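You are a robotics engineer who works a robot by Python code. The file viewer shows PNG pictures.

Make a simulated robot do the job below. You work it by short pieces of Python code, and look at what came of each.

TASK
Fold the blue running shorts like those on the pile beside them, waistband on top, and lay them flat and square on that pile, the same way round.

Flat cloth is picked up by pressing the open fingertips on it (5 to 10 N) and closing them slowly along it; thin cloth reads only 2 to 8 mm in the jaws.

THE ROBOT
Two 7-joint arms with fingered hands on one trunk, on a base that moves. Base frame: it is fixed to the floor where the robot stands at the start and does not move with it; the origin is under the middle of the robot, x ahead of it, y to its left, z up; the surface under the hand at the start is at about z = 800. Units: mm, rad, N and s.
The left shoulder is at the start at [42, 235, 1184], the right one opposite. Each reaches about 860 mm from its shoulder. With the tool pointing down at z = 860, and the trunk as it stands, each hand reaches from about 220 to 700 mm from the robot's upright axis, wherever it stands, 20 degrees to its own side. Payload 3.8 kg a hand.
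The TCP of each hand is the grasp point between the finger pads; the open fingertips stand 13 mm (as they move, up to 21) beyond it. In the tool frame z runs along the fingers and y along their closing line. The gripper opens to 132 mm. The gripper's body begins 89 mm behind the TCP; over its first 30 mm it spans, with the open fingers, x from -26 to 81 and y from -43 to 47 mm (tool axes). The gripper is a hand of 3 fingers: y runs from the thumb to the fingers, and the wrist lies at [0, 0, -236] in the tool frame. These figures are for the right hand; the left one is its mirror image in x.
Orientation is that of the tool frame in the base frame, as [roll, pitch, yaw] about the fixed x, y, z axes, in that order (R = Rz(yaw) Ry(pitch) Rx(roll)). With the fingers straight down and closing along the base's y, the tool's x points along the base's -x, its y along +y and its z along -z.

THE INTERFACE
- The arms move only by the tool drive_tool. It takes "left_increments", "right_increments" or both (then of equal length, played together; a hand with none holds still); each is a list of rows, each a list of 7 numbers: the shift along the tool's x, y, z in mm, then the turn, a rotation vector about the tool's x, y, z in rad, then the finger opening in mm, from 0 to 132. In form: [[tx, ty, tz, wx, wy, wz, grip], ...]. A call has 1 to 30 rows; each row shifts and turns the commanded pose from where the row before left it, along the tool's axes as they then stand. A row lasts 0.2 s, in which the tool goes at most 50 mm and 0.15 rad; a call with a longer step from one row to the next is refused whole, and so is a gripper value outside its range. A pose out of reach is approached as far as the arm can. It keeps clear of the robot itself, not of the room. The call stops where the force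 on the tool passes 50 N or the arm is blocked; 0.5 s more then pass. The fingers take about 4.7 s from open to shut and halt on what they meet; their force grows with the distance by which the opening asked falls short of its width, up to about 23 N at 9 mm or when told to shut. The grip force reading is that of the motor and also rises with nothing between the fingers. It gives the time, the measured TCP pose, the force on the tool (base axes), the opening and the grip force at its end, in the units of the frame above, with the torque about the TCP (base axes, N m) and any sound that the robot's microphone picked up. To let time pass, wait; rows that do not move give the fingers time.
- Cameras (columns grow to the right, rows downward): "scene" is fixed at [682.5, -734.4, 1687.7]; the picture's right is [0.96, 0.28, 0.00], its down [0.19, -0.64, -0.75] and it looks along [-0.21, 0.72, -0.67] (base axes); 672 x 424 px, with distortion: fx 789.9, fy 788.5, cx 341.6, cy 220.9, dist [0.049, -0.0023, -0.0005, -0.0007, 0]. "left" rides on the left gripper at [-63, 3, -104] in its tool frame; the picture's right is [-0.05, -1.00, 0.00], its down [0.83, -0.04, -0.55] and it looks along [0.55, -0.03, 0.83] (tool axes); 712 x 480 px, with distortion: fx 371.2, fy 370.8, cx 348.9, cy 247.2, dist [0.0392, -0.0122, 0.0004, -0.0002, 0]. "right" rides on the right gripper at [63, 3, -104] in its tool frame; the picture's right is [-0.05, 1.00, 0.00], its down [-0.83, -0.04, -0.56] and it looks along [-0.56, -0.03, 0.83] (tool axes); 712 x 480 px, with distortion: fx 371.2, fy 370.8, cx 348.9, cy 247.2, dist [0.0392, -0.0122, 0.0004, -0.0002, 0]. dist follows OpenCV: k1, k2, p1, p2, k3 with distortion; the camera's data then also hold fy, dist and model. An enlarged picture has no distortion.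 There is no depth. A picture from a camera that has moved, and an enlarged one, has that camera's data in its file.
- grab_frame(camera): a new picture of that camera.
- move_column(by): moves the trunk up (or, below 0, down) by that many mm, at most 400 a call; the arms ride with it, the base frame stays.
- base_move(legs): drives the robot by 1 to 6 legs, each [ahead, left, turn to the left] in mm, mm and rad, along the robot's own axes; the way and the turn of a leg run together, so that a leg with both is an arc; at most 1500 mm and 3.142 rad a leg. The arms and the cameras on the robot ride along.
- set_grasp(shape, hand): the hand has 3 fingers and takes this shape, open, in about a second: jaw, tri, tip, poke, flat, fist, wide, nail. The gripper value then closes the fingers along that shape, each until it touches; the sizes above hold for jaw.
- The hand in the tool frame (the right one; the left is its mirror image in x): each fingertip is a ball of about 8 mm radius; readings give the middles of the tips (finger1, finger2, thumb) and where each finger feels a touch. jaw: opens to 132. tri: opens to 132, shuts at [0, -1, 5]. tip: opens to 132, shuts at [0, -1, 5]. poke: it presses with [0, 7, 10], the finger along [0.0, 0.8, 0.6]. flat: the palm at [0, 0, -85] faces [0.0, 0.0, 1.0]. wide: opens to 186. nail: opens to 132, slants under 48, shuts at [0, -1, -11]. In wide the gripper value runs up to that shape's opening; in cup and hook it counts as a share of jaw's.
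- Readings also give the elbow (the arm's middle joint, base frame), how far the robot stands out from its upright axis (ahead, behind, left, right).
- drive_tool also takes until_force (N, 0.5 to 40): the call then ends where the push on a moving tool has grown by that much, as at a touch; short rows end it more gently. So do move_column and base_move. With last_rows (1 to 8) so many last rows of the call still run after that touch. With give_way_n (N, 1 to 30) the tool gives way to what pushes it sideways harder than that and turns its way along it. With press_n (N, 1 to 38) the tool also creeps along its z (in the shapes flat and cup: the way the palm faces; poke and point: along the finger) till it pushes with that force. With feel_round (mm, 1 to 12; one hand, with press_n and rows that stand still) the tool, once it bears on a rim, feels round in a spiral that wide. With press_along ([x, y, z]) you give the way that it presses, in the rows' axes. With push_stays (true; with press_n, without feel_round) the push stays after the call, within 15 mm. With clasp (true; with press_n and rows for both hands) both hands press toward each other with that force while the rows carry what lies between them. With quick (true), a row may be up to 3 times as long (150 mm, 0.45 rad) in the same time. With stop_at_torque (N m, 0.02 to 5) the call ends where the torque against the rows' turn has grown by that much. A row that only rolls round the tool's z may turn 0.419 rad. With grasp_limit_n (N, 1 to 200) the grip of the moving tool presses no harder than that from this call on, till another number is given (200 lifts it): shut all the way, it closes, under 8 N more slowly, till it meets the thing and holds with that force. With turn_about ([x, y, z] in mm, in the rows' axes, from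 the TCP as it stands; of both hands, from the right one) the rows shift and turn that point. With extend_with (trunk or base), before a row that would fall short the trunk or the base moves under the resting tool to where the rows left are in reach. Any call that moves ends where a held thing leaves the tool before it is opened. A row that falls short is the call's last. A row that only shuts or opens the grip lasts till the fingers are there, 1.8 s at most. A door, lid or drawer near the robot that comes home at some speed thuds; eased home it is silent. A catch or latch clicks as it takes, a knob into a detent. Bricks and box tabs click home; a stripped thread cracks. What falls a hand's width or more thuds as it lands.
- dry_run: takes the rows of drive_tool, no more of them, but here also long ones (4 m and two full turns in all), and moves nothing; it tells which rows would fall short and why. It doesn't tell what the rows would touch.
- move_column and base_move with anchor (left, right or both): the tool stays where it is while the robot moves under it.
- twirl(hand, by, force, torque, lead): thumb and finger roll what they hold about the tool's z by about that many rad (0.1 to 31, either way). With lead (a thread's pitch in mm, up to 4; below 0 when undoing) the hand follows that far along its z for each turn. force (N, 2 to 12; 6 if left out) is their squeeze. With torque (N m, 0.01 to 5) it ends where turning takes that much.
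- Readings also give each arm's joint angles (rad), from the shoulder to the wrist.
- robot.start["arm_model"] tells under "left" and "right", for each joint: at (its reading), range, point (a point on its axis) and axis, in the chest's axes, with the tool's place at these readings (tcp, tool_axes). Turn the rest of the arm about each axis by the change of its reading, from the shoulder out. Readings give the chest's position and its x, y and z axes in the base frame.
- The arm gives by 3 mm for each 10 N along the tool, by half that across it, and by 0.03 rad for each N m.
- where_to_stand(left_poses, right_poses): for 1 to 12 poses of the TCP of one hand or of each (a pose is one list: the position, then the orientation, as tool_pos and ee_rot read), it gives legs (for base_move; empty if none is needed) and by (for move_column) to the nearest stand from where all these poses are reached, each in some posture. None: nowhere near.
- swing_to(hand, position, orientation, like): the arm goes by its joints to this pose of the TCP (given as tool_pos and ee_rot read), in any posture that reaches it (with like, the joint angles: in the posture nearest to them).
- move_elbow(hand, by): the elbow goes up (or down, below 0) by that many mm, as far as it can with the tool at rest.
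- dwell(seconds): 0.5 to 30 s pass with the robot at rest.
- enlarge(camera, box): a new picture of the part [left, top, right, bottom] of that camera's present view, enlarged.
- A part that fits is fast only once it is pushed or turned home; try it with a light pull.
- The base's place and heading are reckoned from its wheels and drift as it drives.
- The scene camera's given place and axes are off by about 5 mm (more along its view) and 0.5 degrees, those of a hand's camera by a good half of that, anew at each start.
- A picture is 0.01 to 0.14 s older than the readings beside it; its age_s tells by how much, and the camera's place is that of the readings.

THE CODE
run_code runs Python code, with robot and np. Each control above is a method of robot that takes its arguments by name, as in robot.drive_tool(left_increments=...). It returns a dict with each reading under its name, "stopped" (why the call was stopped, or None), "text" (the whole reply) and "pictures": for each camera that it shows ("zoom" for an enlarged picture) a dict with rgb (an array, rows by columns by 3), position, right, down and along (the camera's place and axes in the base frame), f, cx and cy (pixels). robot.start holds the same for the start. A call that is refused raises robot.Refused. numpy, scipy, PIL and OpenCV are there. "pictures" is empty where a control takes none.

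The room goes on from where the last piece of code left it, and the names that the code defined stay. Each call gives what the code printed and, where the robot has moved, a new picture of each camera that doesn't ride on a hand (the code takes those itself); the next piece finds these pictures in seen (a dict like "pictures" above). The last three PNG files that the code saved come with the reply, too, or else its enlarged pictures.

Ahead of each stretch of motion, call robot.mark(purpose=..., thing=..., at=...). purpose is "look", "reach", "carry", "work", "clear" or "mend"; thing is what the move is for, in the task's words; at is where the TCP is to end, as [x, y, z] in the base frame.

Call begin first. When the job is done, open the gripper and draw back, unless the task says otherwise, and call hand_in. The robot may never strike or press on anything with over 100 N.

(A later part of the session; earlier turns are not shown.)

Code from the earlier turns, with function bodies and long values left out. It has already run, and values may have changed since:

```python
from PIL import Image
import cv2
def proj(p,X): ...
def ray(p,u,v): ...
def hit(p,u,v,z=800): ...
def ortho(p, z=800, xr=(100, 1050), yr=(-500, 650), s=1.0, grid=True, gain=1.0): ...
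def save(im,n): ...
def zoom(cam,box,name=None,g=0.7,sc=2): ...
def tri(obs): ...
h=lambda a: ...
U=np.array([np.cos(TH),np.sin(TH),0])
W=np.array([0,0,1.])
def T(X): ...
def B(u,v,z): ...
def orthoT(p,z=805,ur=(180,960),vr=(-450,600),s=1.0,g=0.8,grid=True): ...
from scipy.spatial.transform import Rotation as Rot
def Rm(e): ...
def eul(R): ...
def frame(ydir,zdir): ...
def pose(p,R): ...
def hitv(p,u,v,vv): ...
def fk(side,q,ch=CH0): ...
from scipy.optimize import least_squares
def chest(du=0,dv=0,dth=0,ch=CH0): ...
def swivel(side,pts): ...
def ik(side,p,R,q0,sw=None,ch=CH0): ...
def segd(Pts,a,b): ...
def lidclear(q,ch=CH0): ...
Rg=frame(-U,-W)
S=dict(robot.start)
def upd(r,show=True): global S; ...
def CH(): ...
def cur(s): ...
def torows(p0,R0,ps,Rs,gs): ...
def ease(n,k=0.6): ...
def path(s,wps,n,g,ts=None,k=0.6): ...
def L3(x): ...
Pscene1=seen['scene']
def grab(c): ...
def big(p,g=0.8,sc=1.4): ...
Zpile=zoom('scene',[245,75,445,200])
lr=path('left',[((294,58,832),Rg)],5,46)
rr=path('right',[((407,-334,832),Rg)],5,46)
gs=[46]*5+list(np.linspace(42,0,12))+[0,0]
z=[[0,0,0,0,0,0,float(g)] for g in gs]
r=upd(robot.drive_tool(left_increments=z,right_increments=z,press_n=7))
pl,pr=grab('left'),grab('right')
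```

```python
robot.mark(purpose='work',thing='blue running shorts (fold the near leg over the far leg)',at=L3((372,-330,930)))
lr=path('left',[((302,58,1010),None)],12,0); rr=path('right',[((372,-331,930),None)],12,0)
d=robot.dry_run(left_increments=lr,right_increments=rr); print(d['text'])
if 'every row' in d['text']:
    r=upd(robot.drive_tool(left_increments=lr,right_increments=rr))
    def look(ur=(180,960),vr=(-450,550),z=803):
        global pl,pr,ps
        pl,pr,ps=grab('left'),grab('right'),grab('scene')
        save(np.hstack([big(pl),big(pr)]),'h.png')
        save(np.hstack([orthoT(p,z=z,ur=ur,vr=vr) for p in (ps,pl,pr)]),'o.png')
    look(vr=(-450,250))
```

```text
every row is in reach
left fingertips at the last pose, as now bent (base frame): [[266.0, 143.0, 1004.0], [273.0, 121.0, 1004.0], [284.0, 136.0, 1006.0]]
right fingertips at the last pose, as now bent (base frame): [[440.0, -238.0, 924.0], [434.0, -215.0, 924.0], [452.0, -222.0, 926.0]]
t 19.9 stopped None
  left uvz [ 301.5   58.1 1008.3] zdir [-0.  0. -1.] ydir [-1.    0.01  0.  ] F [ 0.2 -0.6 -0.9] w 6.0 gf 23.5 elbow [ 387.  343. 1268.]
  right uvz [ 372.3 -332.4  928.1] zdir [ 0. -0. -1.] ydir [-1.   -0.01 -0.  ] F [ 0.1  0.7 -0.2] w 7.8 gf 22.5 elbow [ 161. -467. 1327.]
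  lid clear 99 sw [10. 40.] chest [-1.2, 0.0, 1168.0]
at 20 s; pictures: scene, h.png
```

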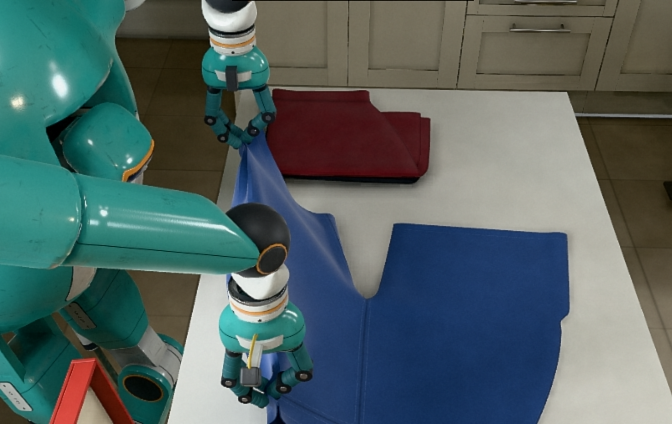

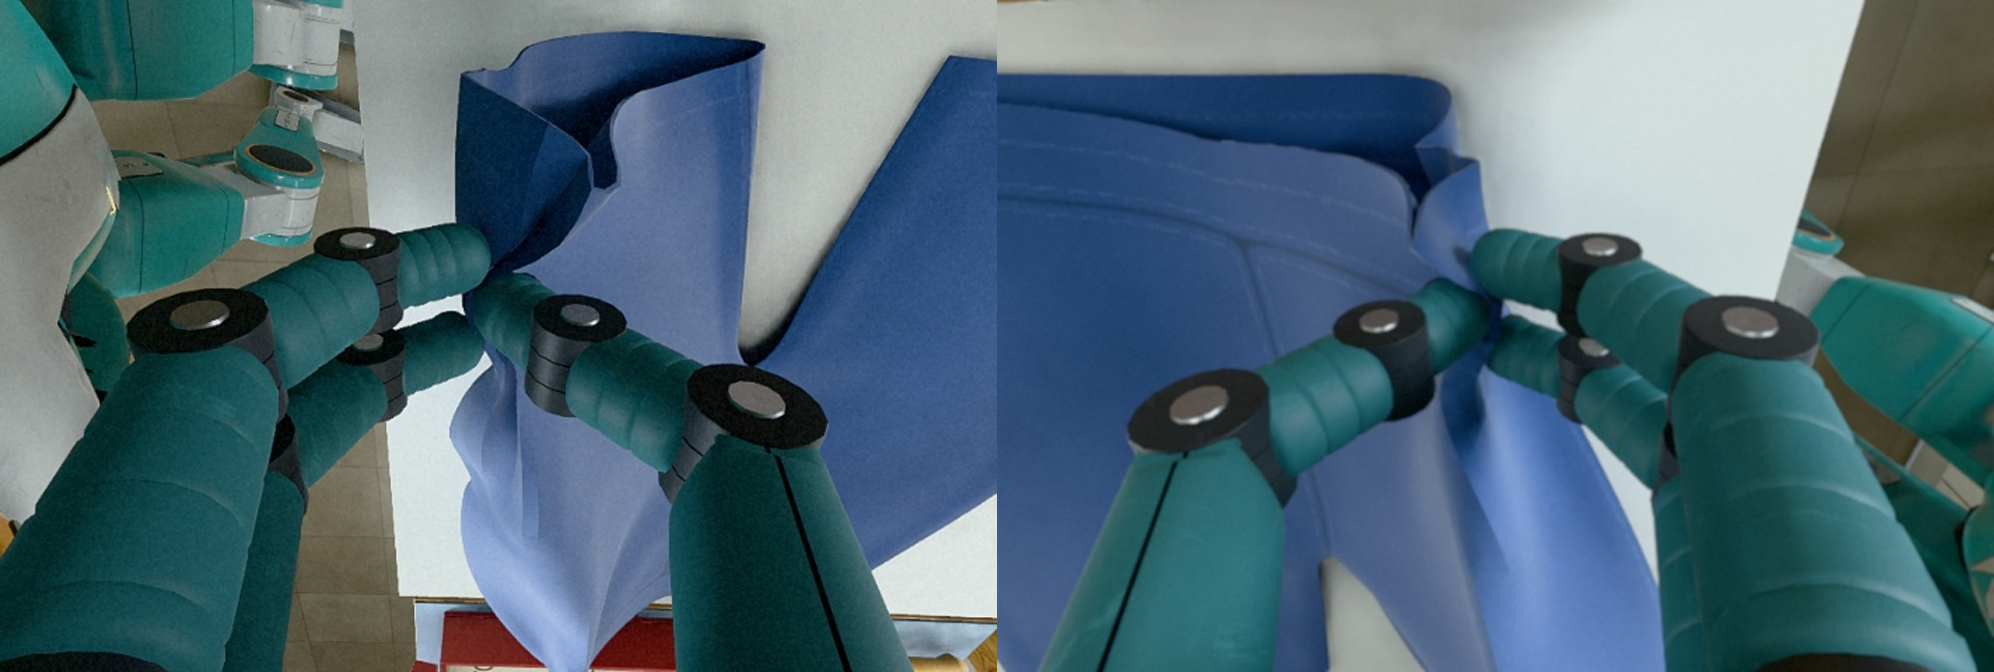

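View /workdir/runs/start0/o.png

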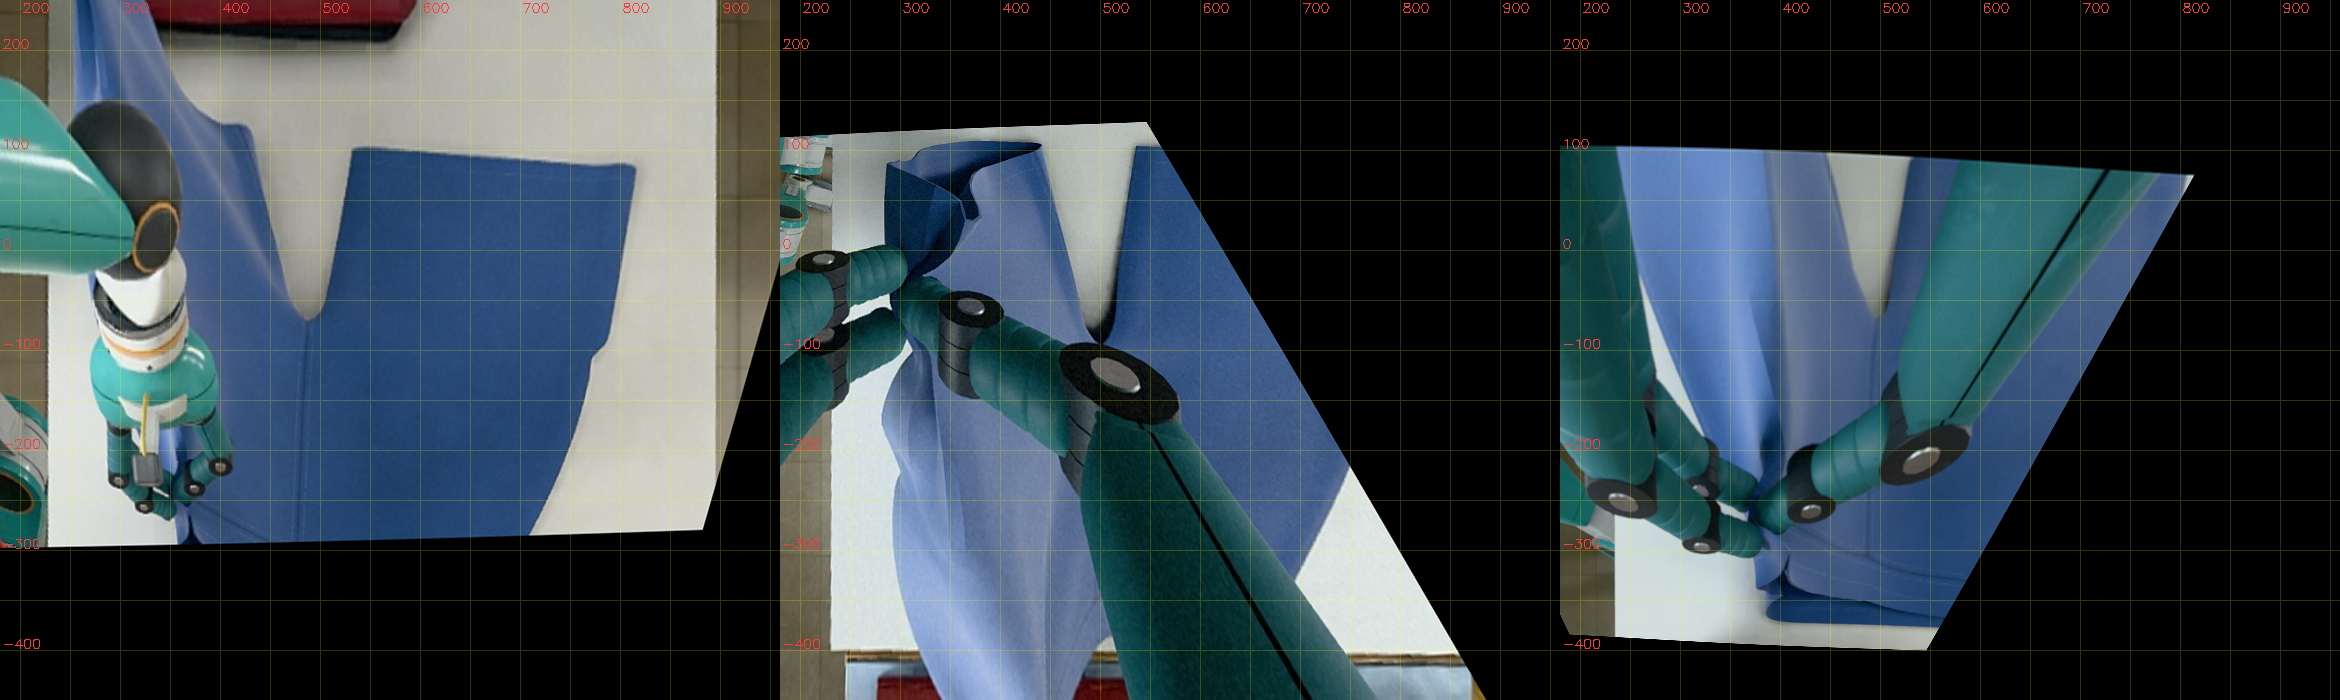

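```python
def tiltU(deg,y=-1):  # fingers lean toward +u by deg
    t=np.radians(deg); return frame(y*U,np.sin(t)*U-np.cos(t)*W)
robot.mark(purpose='work',thing='blue running shorts (draw the far leg into reach while folding)',at=L3((335,-331,945)))
lr=path('left',[((255,58,1040),tiltU(-10))],7,0); rr=path('right',[((335,-331,945),tiltU(-4))],7,0)
d=robot.dry_run(left_increments=lr,right_increments=rr); print(d['text'])
if 'every row' in d['text']:
    r=upd(robot.drive_tool(left_increments=lr,right_increments=rr))
    look(vr=(-450,250))
    save(np.vstack([cv2.resize(np.array(Image.open('h.png')),(2340,789)),np.array(Image.open('o.png'))]),'both.png')
```

```text
every row is in reach
left fingertips at the last pose, as now bent (base frame): [[221.0, 131.0, 1037.0], [227.0, 108.0, 1036.0], [238.0, 123.0, 1037.0]]
right fingertips at the last pose, as now bent (base frame): [[405.0, -246.0, 942.0], [398.0, -223.0, 942.0], [415.0, -231.0, 943.0]]
t 22.0 stopped None
  left uvz [ 255.1   57.3 1039.1] zdir [-0.18  0.   -0.98] ydir [-0.98 -0.    0.18] F [ 0.4 -0.8 -0.9] w 6.0 gf 22.5 elbow [ 385.  342. 1281.]
  right uvz [ 335.1 -330.4  944.2] zdir [-0.07  0.   -1.  ] ydir [-1.    0.    0.07] F [0.3 1.1 0.1] w 7.8 gf 22.7 elbow [ 141. -480. 1330.]
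  lid clear 73 sw [ 9. 37.] chest [-1.0, 0.1, 1167.6]
at 22 s; pictures: scene, h.png
```

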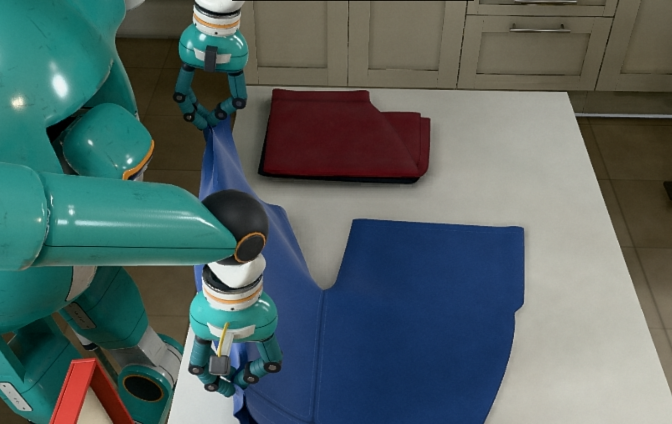

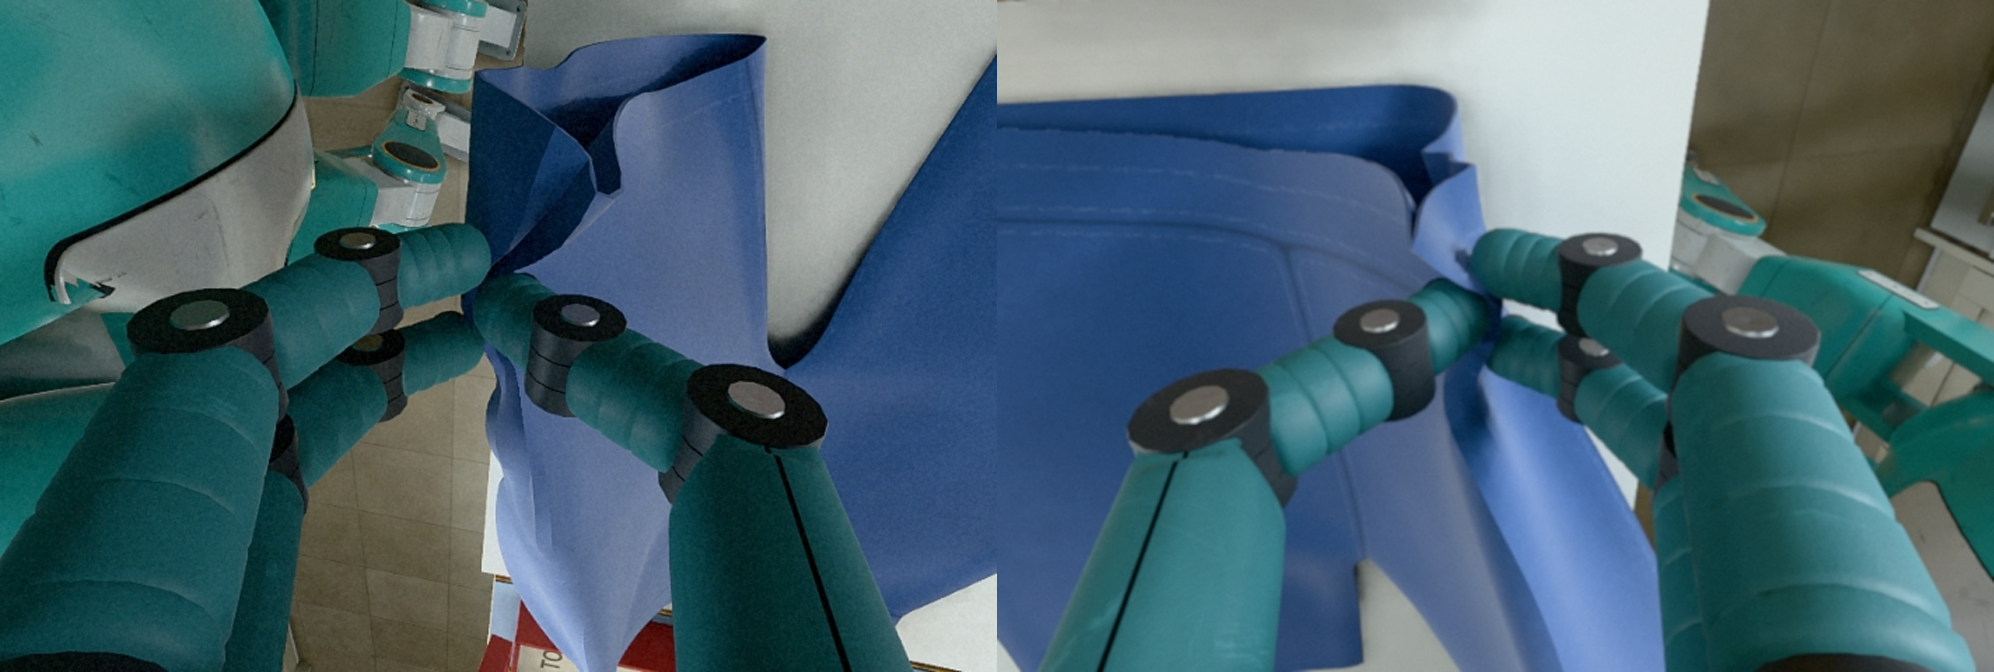

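```python
def look(ur=(200,860),vr=(-450,250),z=803,s=1.0):
    global pl,pr,ps
    pl,pr,ps=grab('left'),grab('right'),grab('scene')
    save(np.hstack([big(pl),big(pr)]),'h.png')
    save(np.hstack([orthoT(p,z=z,ur=ur,vr=vr,s=s) for p in (ps,pl,pr)]),'o.png')
def bluemask(im):
    im=im.astype(int); return ((im[...,2]-im[...,0]>25)&(im[...,2]-im[...,1]>18))
look()
# rigid fit of the far half's outline: start picture -> now
from scipy import ndimage as ndi
def outline(p,ur,vr,z=803):
    m=bluemask(orthoT(p,z=z,ur=ur,vr=vr,s=2,g=1,grid=False)); m=ndi.binary_opening(m,iterations=2)
    c=max(cv2.findContours(m.astype(np.uint8),cv2.RETR_EXTERNAL,cv2.CHAIN_APPROX_NONE)[0],key=len)[:,0]
    return np.c_[ur[0]+c[:,0]/2,vr[1]-c[:,1]/2]
O0=outline(Pscene1,(200,900),(-300,160)); O1=outline(ps,(200,900),(-300,160))
from scipy.spatial import cKDTree
src=O0[(O0[:,0]>640)&(O0[:,1]>-270)]
def fit(src,dst,x0):
    t=cKDTree(dst)
    def tf(x,P_): 
        c,s=np.cos(x[2]),np.sin(x[2]); return (P_-[700,-100])@np.array([[c,s],[-s,c]])+[700,-100]+x[:2]
    s=least_squares(lambda x:t.query(tf(x,src))[0],x0,loss='soft_l1',x_scale=[1,1,0.005],diff_step=None)
    return s.x,np.mean(s.fun),lambda P_:tf(s.x,np.array(P_,float))
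x,e,tf=fit(src,O1,[-125,5,-0.03]); print(x,np.degrees(x[2]),e)
print(tf([[880,105],[596,105],[563,-85],[563,-372],[758,-372],[563+237,58],[563+124,-334]]).round())
```

```text
[-1.45278965e+02  4.11433134e-01 -5.72406611e-02] -3.2796482949302117 0.5171682012809642
[[ 746.   95.]
 [ 463.  111.]
 [ 419.  -77.]
 [ 402. -363.]
 [ 597. -374.]
 [ 664.   52.]
 [ 528. -332.]]
at 23 s; pictures: h.png, o.png
```

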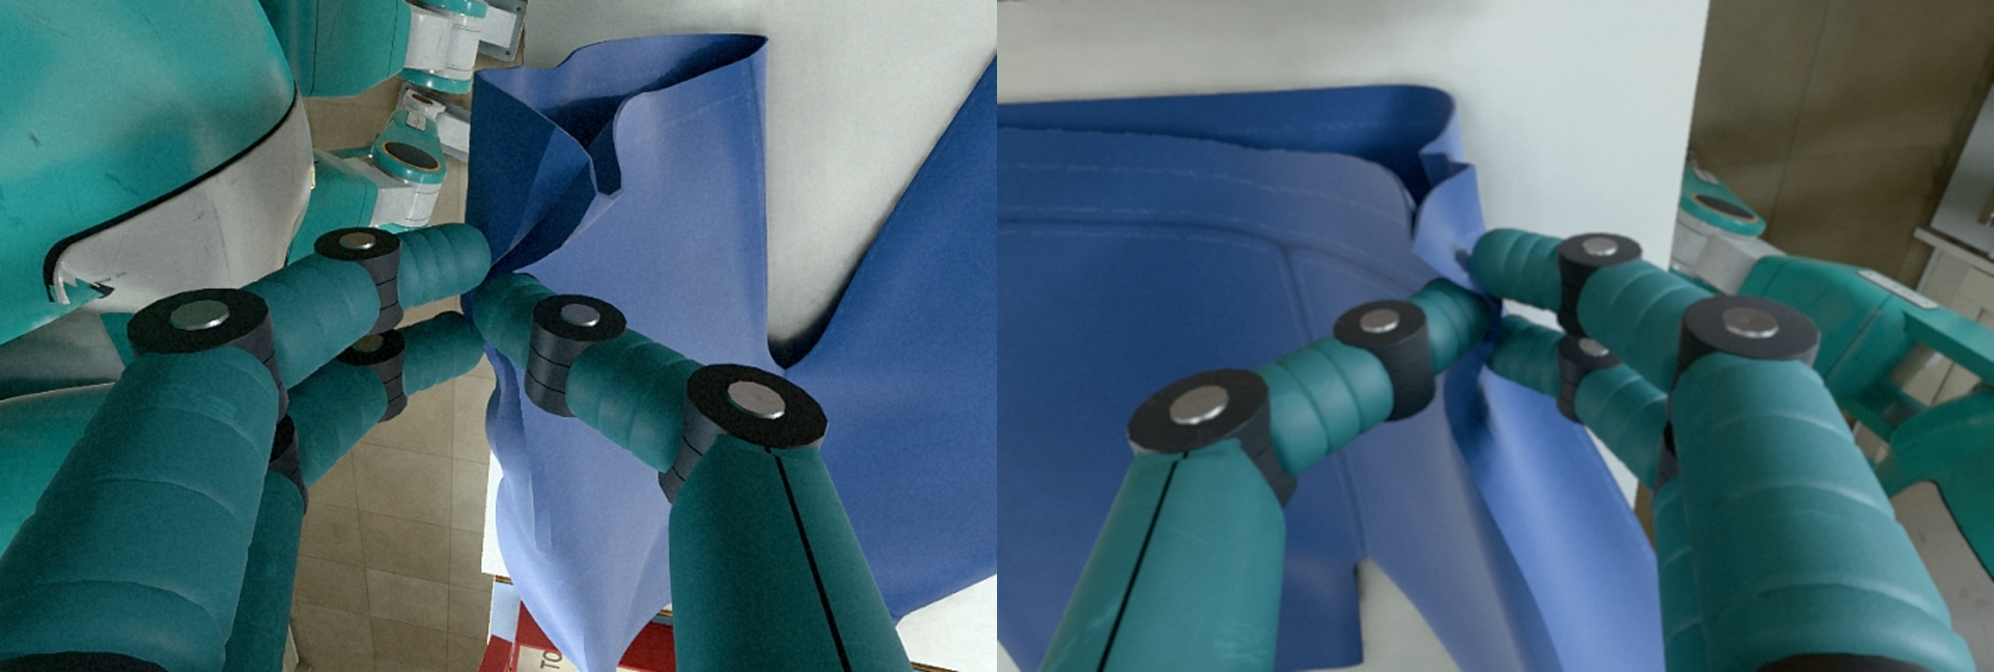

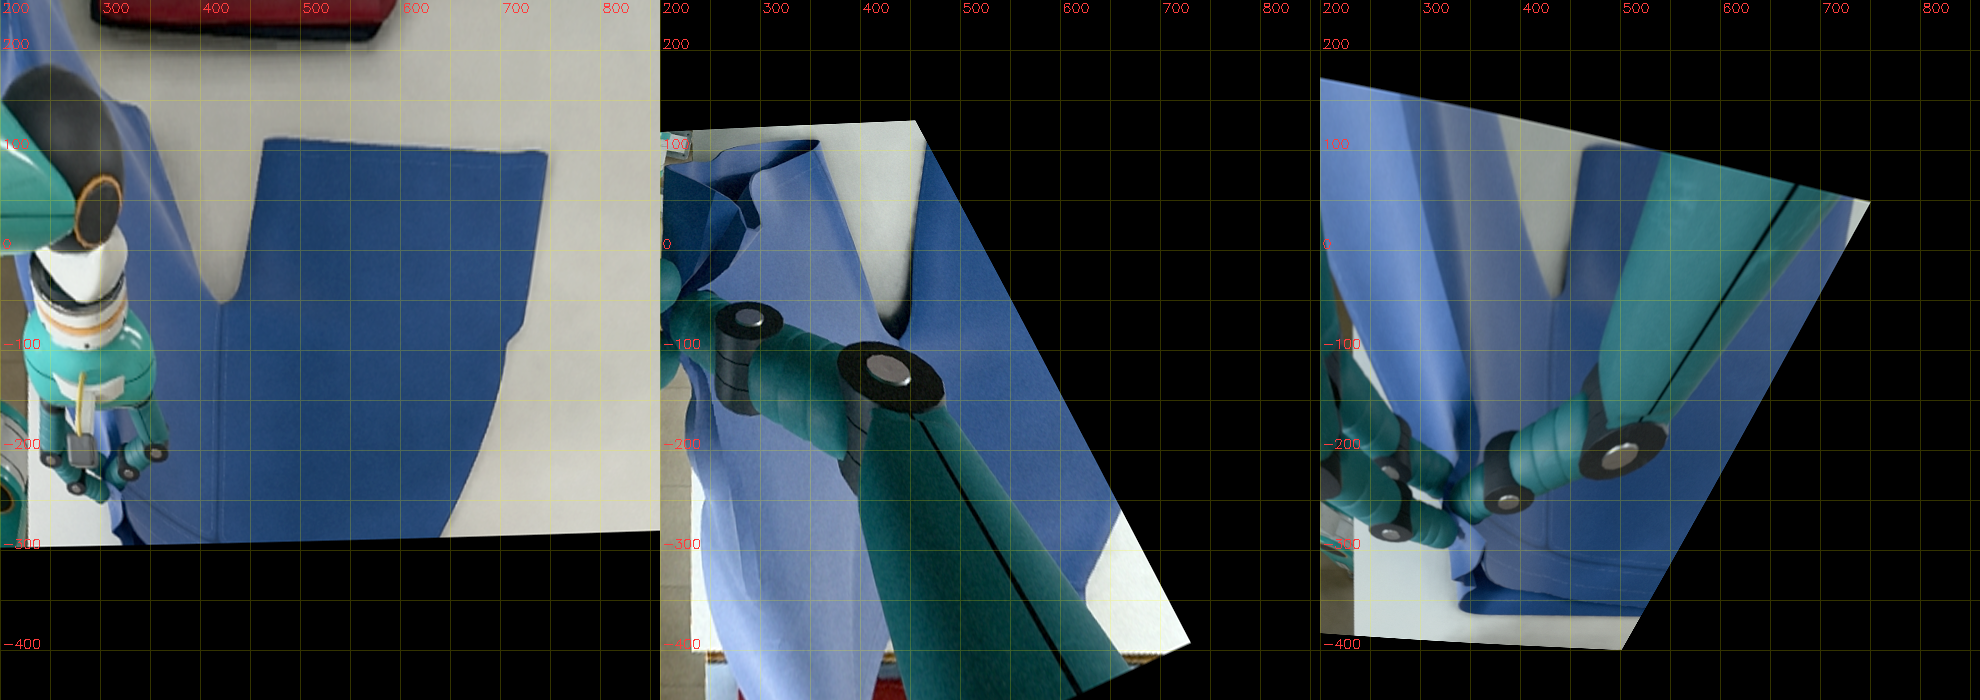

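```python
robot.mark(purpose='work',thing='blue running shorts (fold the near leg over the far leg)',at=L3((530,-332,838)))
Rz3=Rot.from_euler('z',-3.3,degrees=True).as_matrix()
ts=[0.2,0.4,0.62,0.82,1]
lr=path('left',[((360,57,1048),tiltU(-4)),((455,56,1040),tiltU(0)),((560,54,992),Rz3@tiltU(2)),((635,52,915),Rz3@tiltU(4)),((670,51,845),Rz3@tiltU(5))],22,0,ts=ts,k=0.5)
rr=path('right',[((385,-331,945),tiltU(-2)),((430,-331,936),tiltU(0)),((480,-332,906),Rz3@tiltU(0)),((514,-332,870),Rz3@tiltU(0)),((530,-332,838),Rz3@tiltU(0))],22,0,ts=ts,k=0.5)
d=robot.dry_run(left_increments=lr,right_increments=rr); print(d['text'])
if 'every row' in d['text']:
    r=upd(robot.drive_tool(left_increments=lr,right_increments=rr))
    look()
```

```text
every row is in reach
left fingertips at the last pose, as now bent (base frame): [[626.0, 233.0, 842.0], [630.0, 210.0, 842.0], [641.0, 224.0, 846.0]]
right fingertips at the last pose, as now bent (base frame): [[593.0, -196.0, 835.0], [587.0, -173.0, 835.0], [604.0, -182.0, 837.0]]
t 27.5 stopped None
  left uvz [670.3  50.6 846. ] zdir [ 0.09 -0.01 -1.  ] ydir [-0.99  0.06 -0.09] F [-0.5 -0.7  0.1] w 5.7 gf 22.5 elbow [ 423.  237. 1144.]
  right uvz [ 530.1 -331.3  838.1] zdir [ 0.  0. -1.] ydir [-1.    0.05 -0.  ] F [0.1 0.4 0.2] w 7.8 gf 22.9 elbow [ 266. -387. 1206.]
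  lid clear 69 sw [ 8. 39.] chest [-1.6, -0.1, 1168.8]
at 28 s; pictures: scene, h.png, o.png
```

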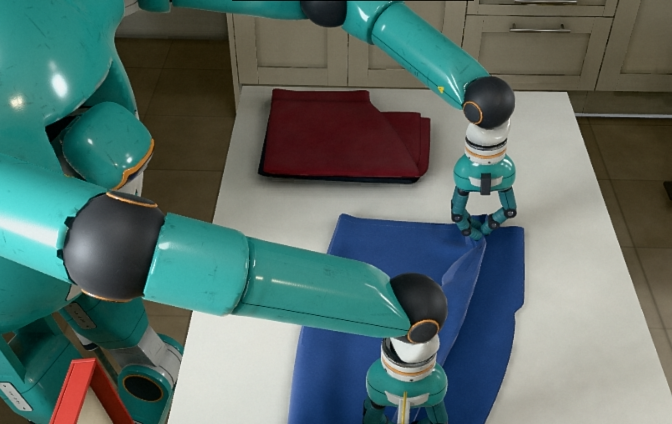

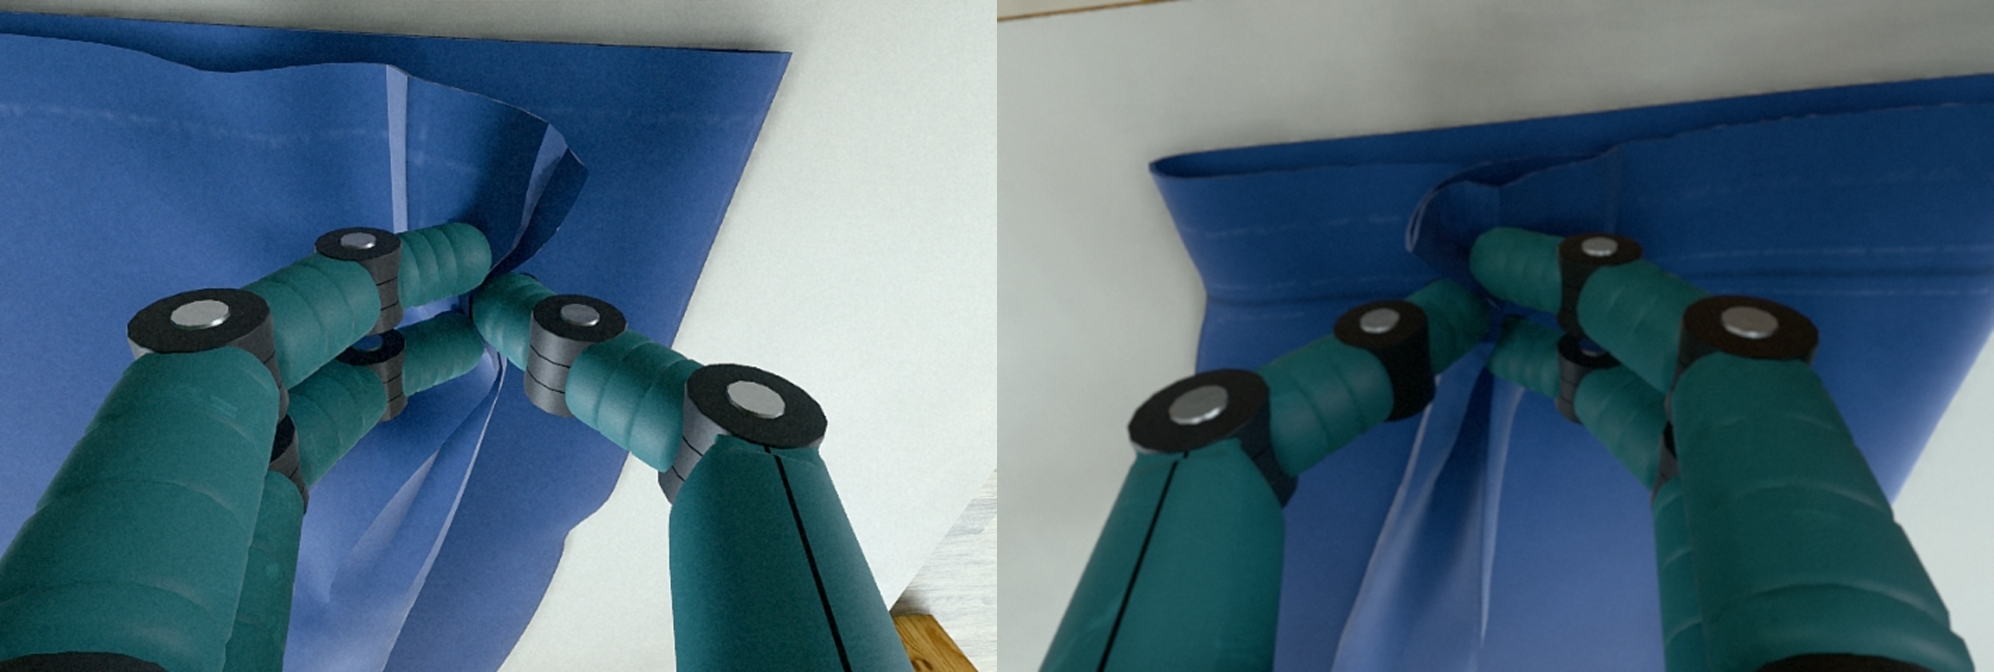

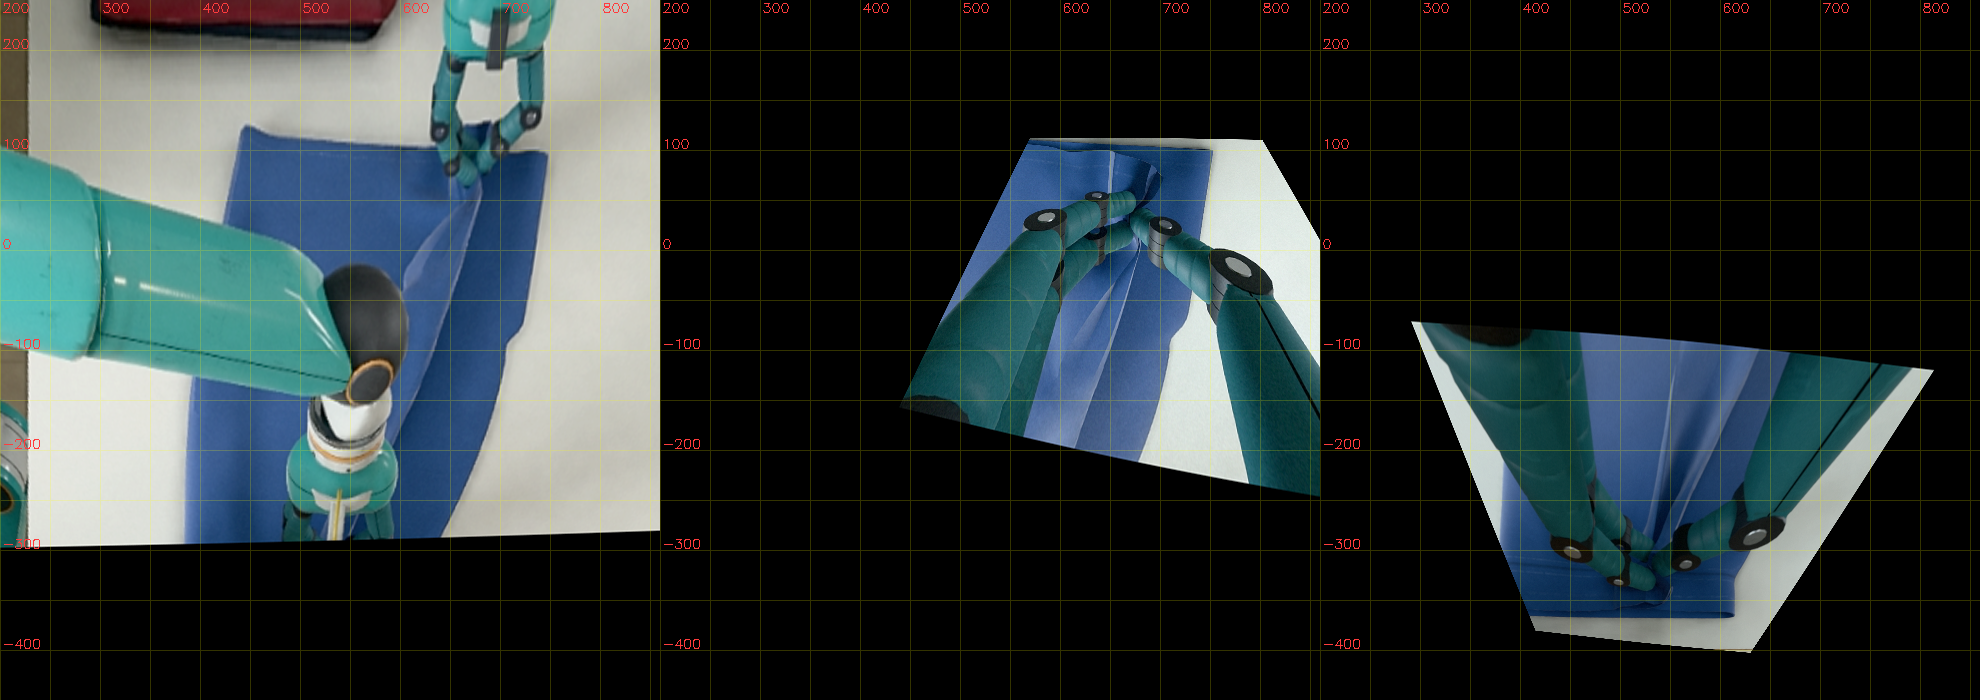

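```python
Za=zoom('scene',[400,190,560,380],'z1.png',g=0.6)
Zb=zoom('left',[150,0,500,480],'z2.png',g=0.7)
Zc=zoom('right',[200,80,500,480],'z3.png',g=0.6)
```

```text
at 28 s; pictures: z1.png, z2.png, z3.png
```

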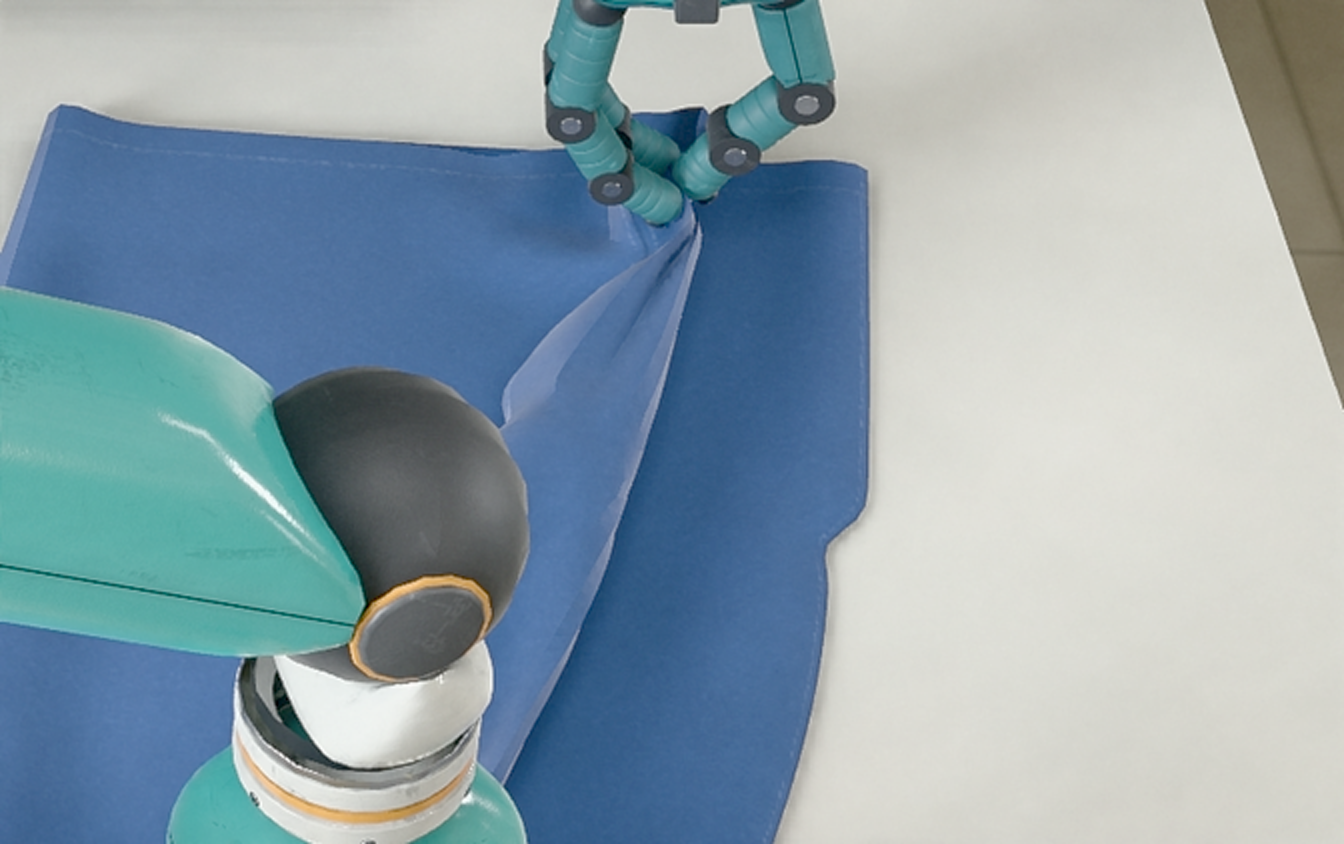

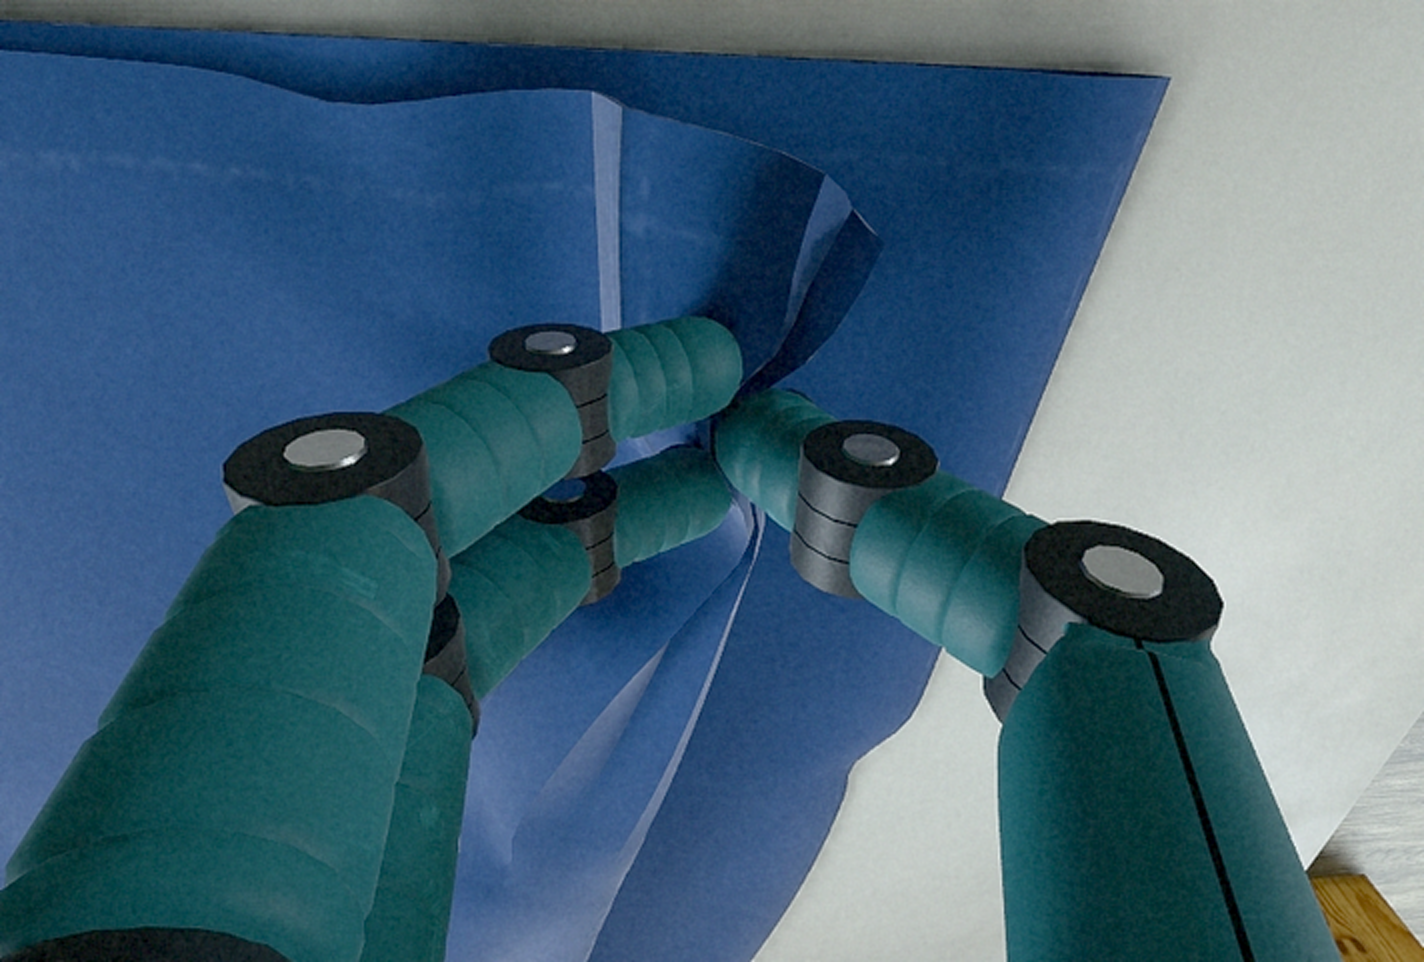

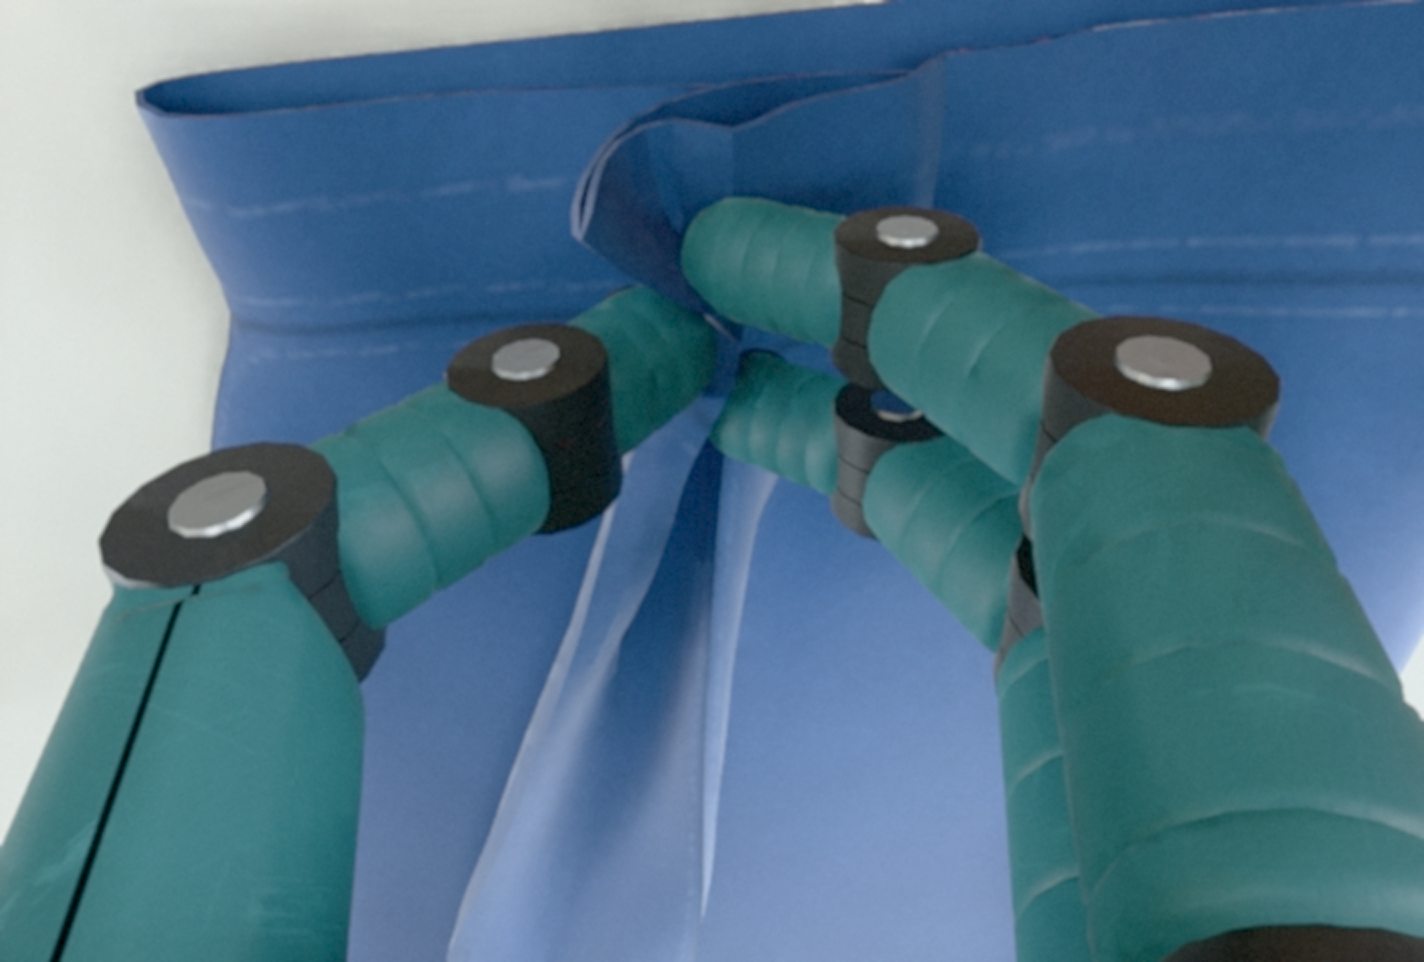

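```python
robot.mark(purpose='work',thing='blue running shorts (set the folded leg down)',at=L3((560,-333,830)))
n=10
g=np.r_[0,0,0,np.linspace(14,44,7)]
lr=path('left',[((680,51,833),Rz3@tiltU(8)),((700,50,836),Rz3@tiltU(16))],n,g,ts=[0.3,1],k=0.2)
rr=path('right',[((540,-332,828),Rz3@tiltU(3)),((560,-333,830),Rz3@tiltU(12))],n,g,ts=[0.3,1],k=0.2)
r=upd(robot.drive_tool(left_increments=lr,right_increments=rr))
print(r['left_fingertips'],r['right_fingertips'])
look()
Za=zoom('scene',[320,190,560,380],'z1.png',g=0.6)
```

```text
t 29.9 stopped None
  left uvz [700.1  50.6 835.8] zdir [ 0.28 -0.02 -0.96] ydir [-0.96  0.06 -0.28] F [-0.1 -0.2  0. ] w 42.6 gf 0.0 elbow [ 421.  250. 1139.]
  right uvz [ 559.7 -332.8  830.2] zdir [ 0.2  -0.01 -0.98] ydir [-0.98  0.06 -0.2 ] F [-0.6 -0.4 -0.6] w 43.9 gf 0.1 elbow [ 260. -397. 1211.]
  lid clear 71 sw [10. 41.] chest [-1.8, 0.0, 1168.8]
[[-12.1, 30.2, 5.7], [11.9, 30.1, 5.5], [-0.5, -31.1, 3.4]] [[12.5, 30.4, 5.1], [-12.0, 28.4, 4.5], [-0.6, -31.1, 3.9]]
at 30 s; pictures: scene, h.png, o.png, z1.png
```

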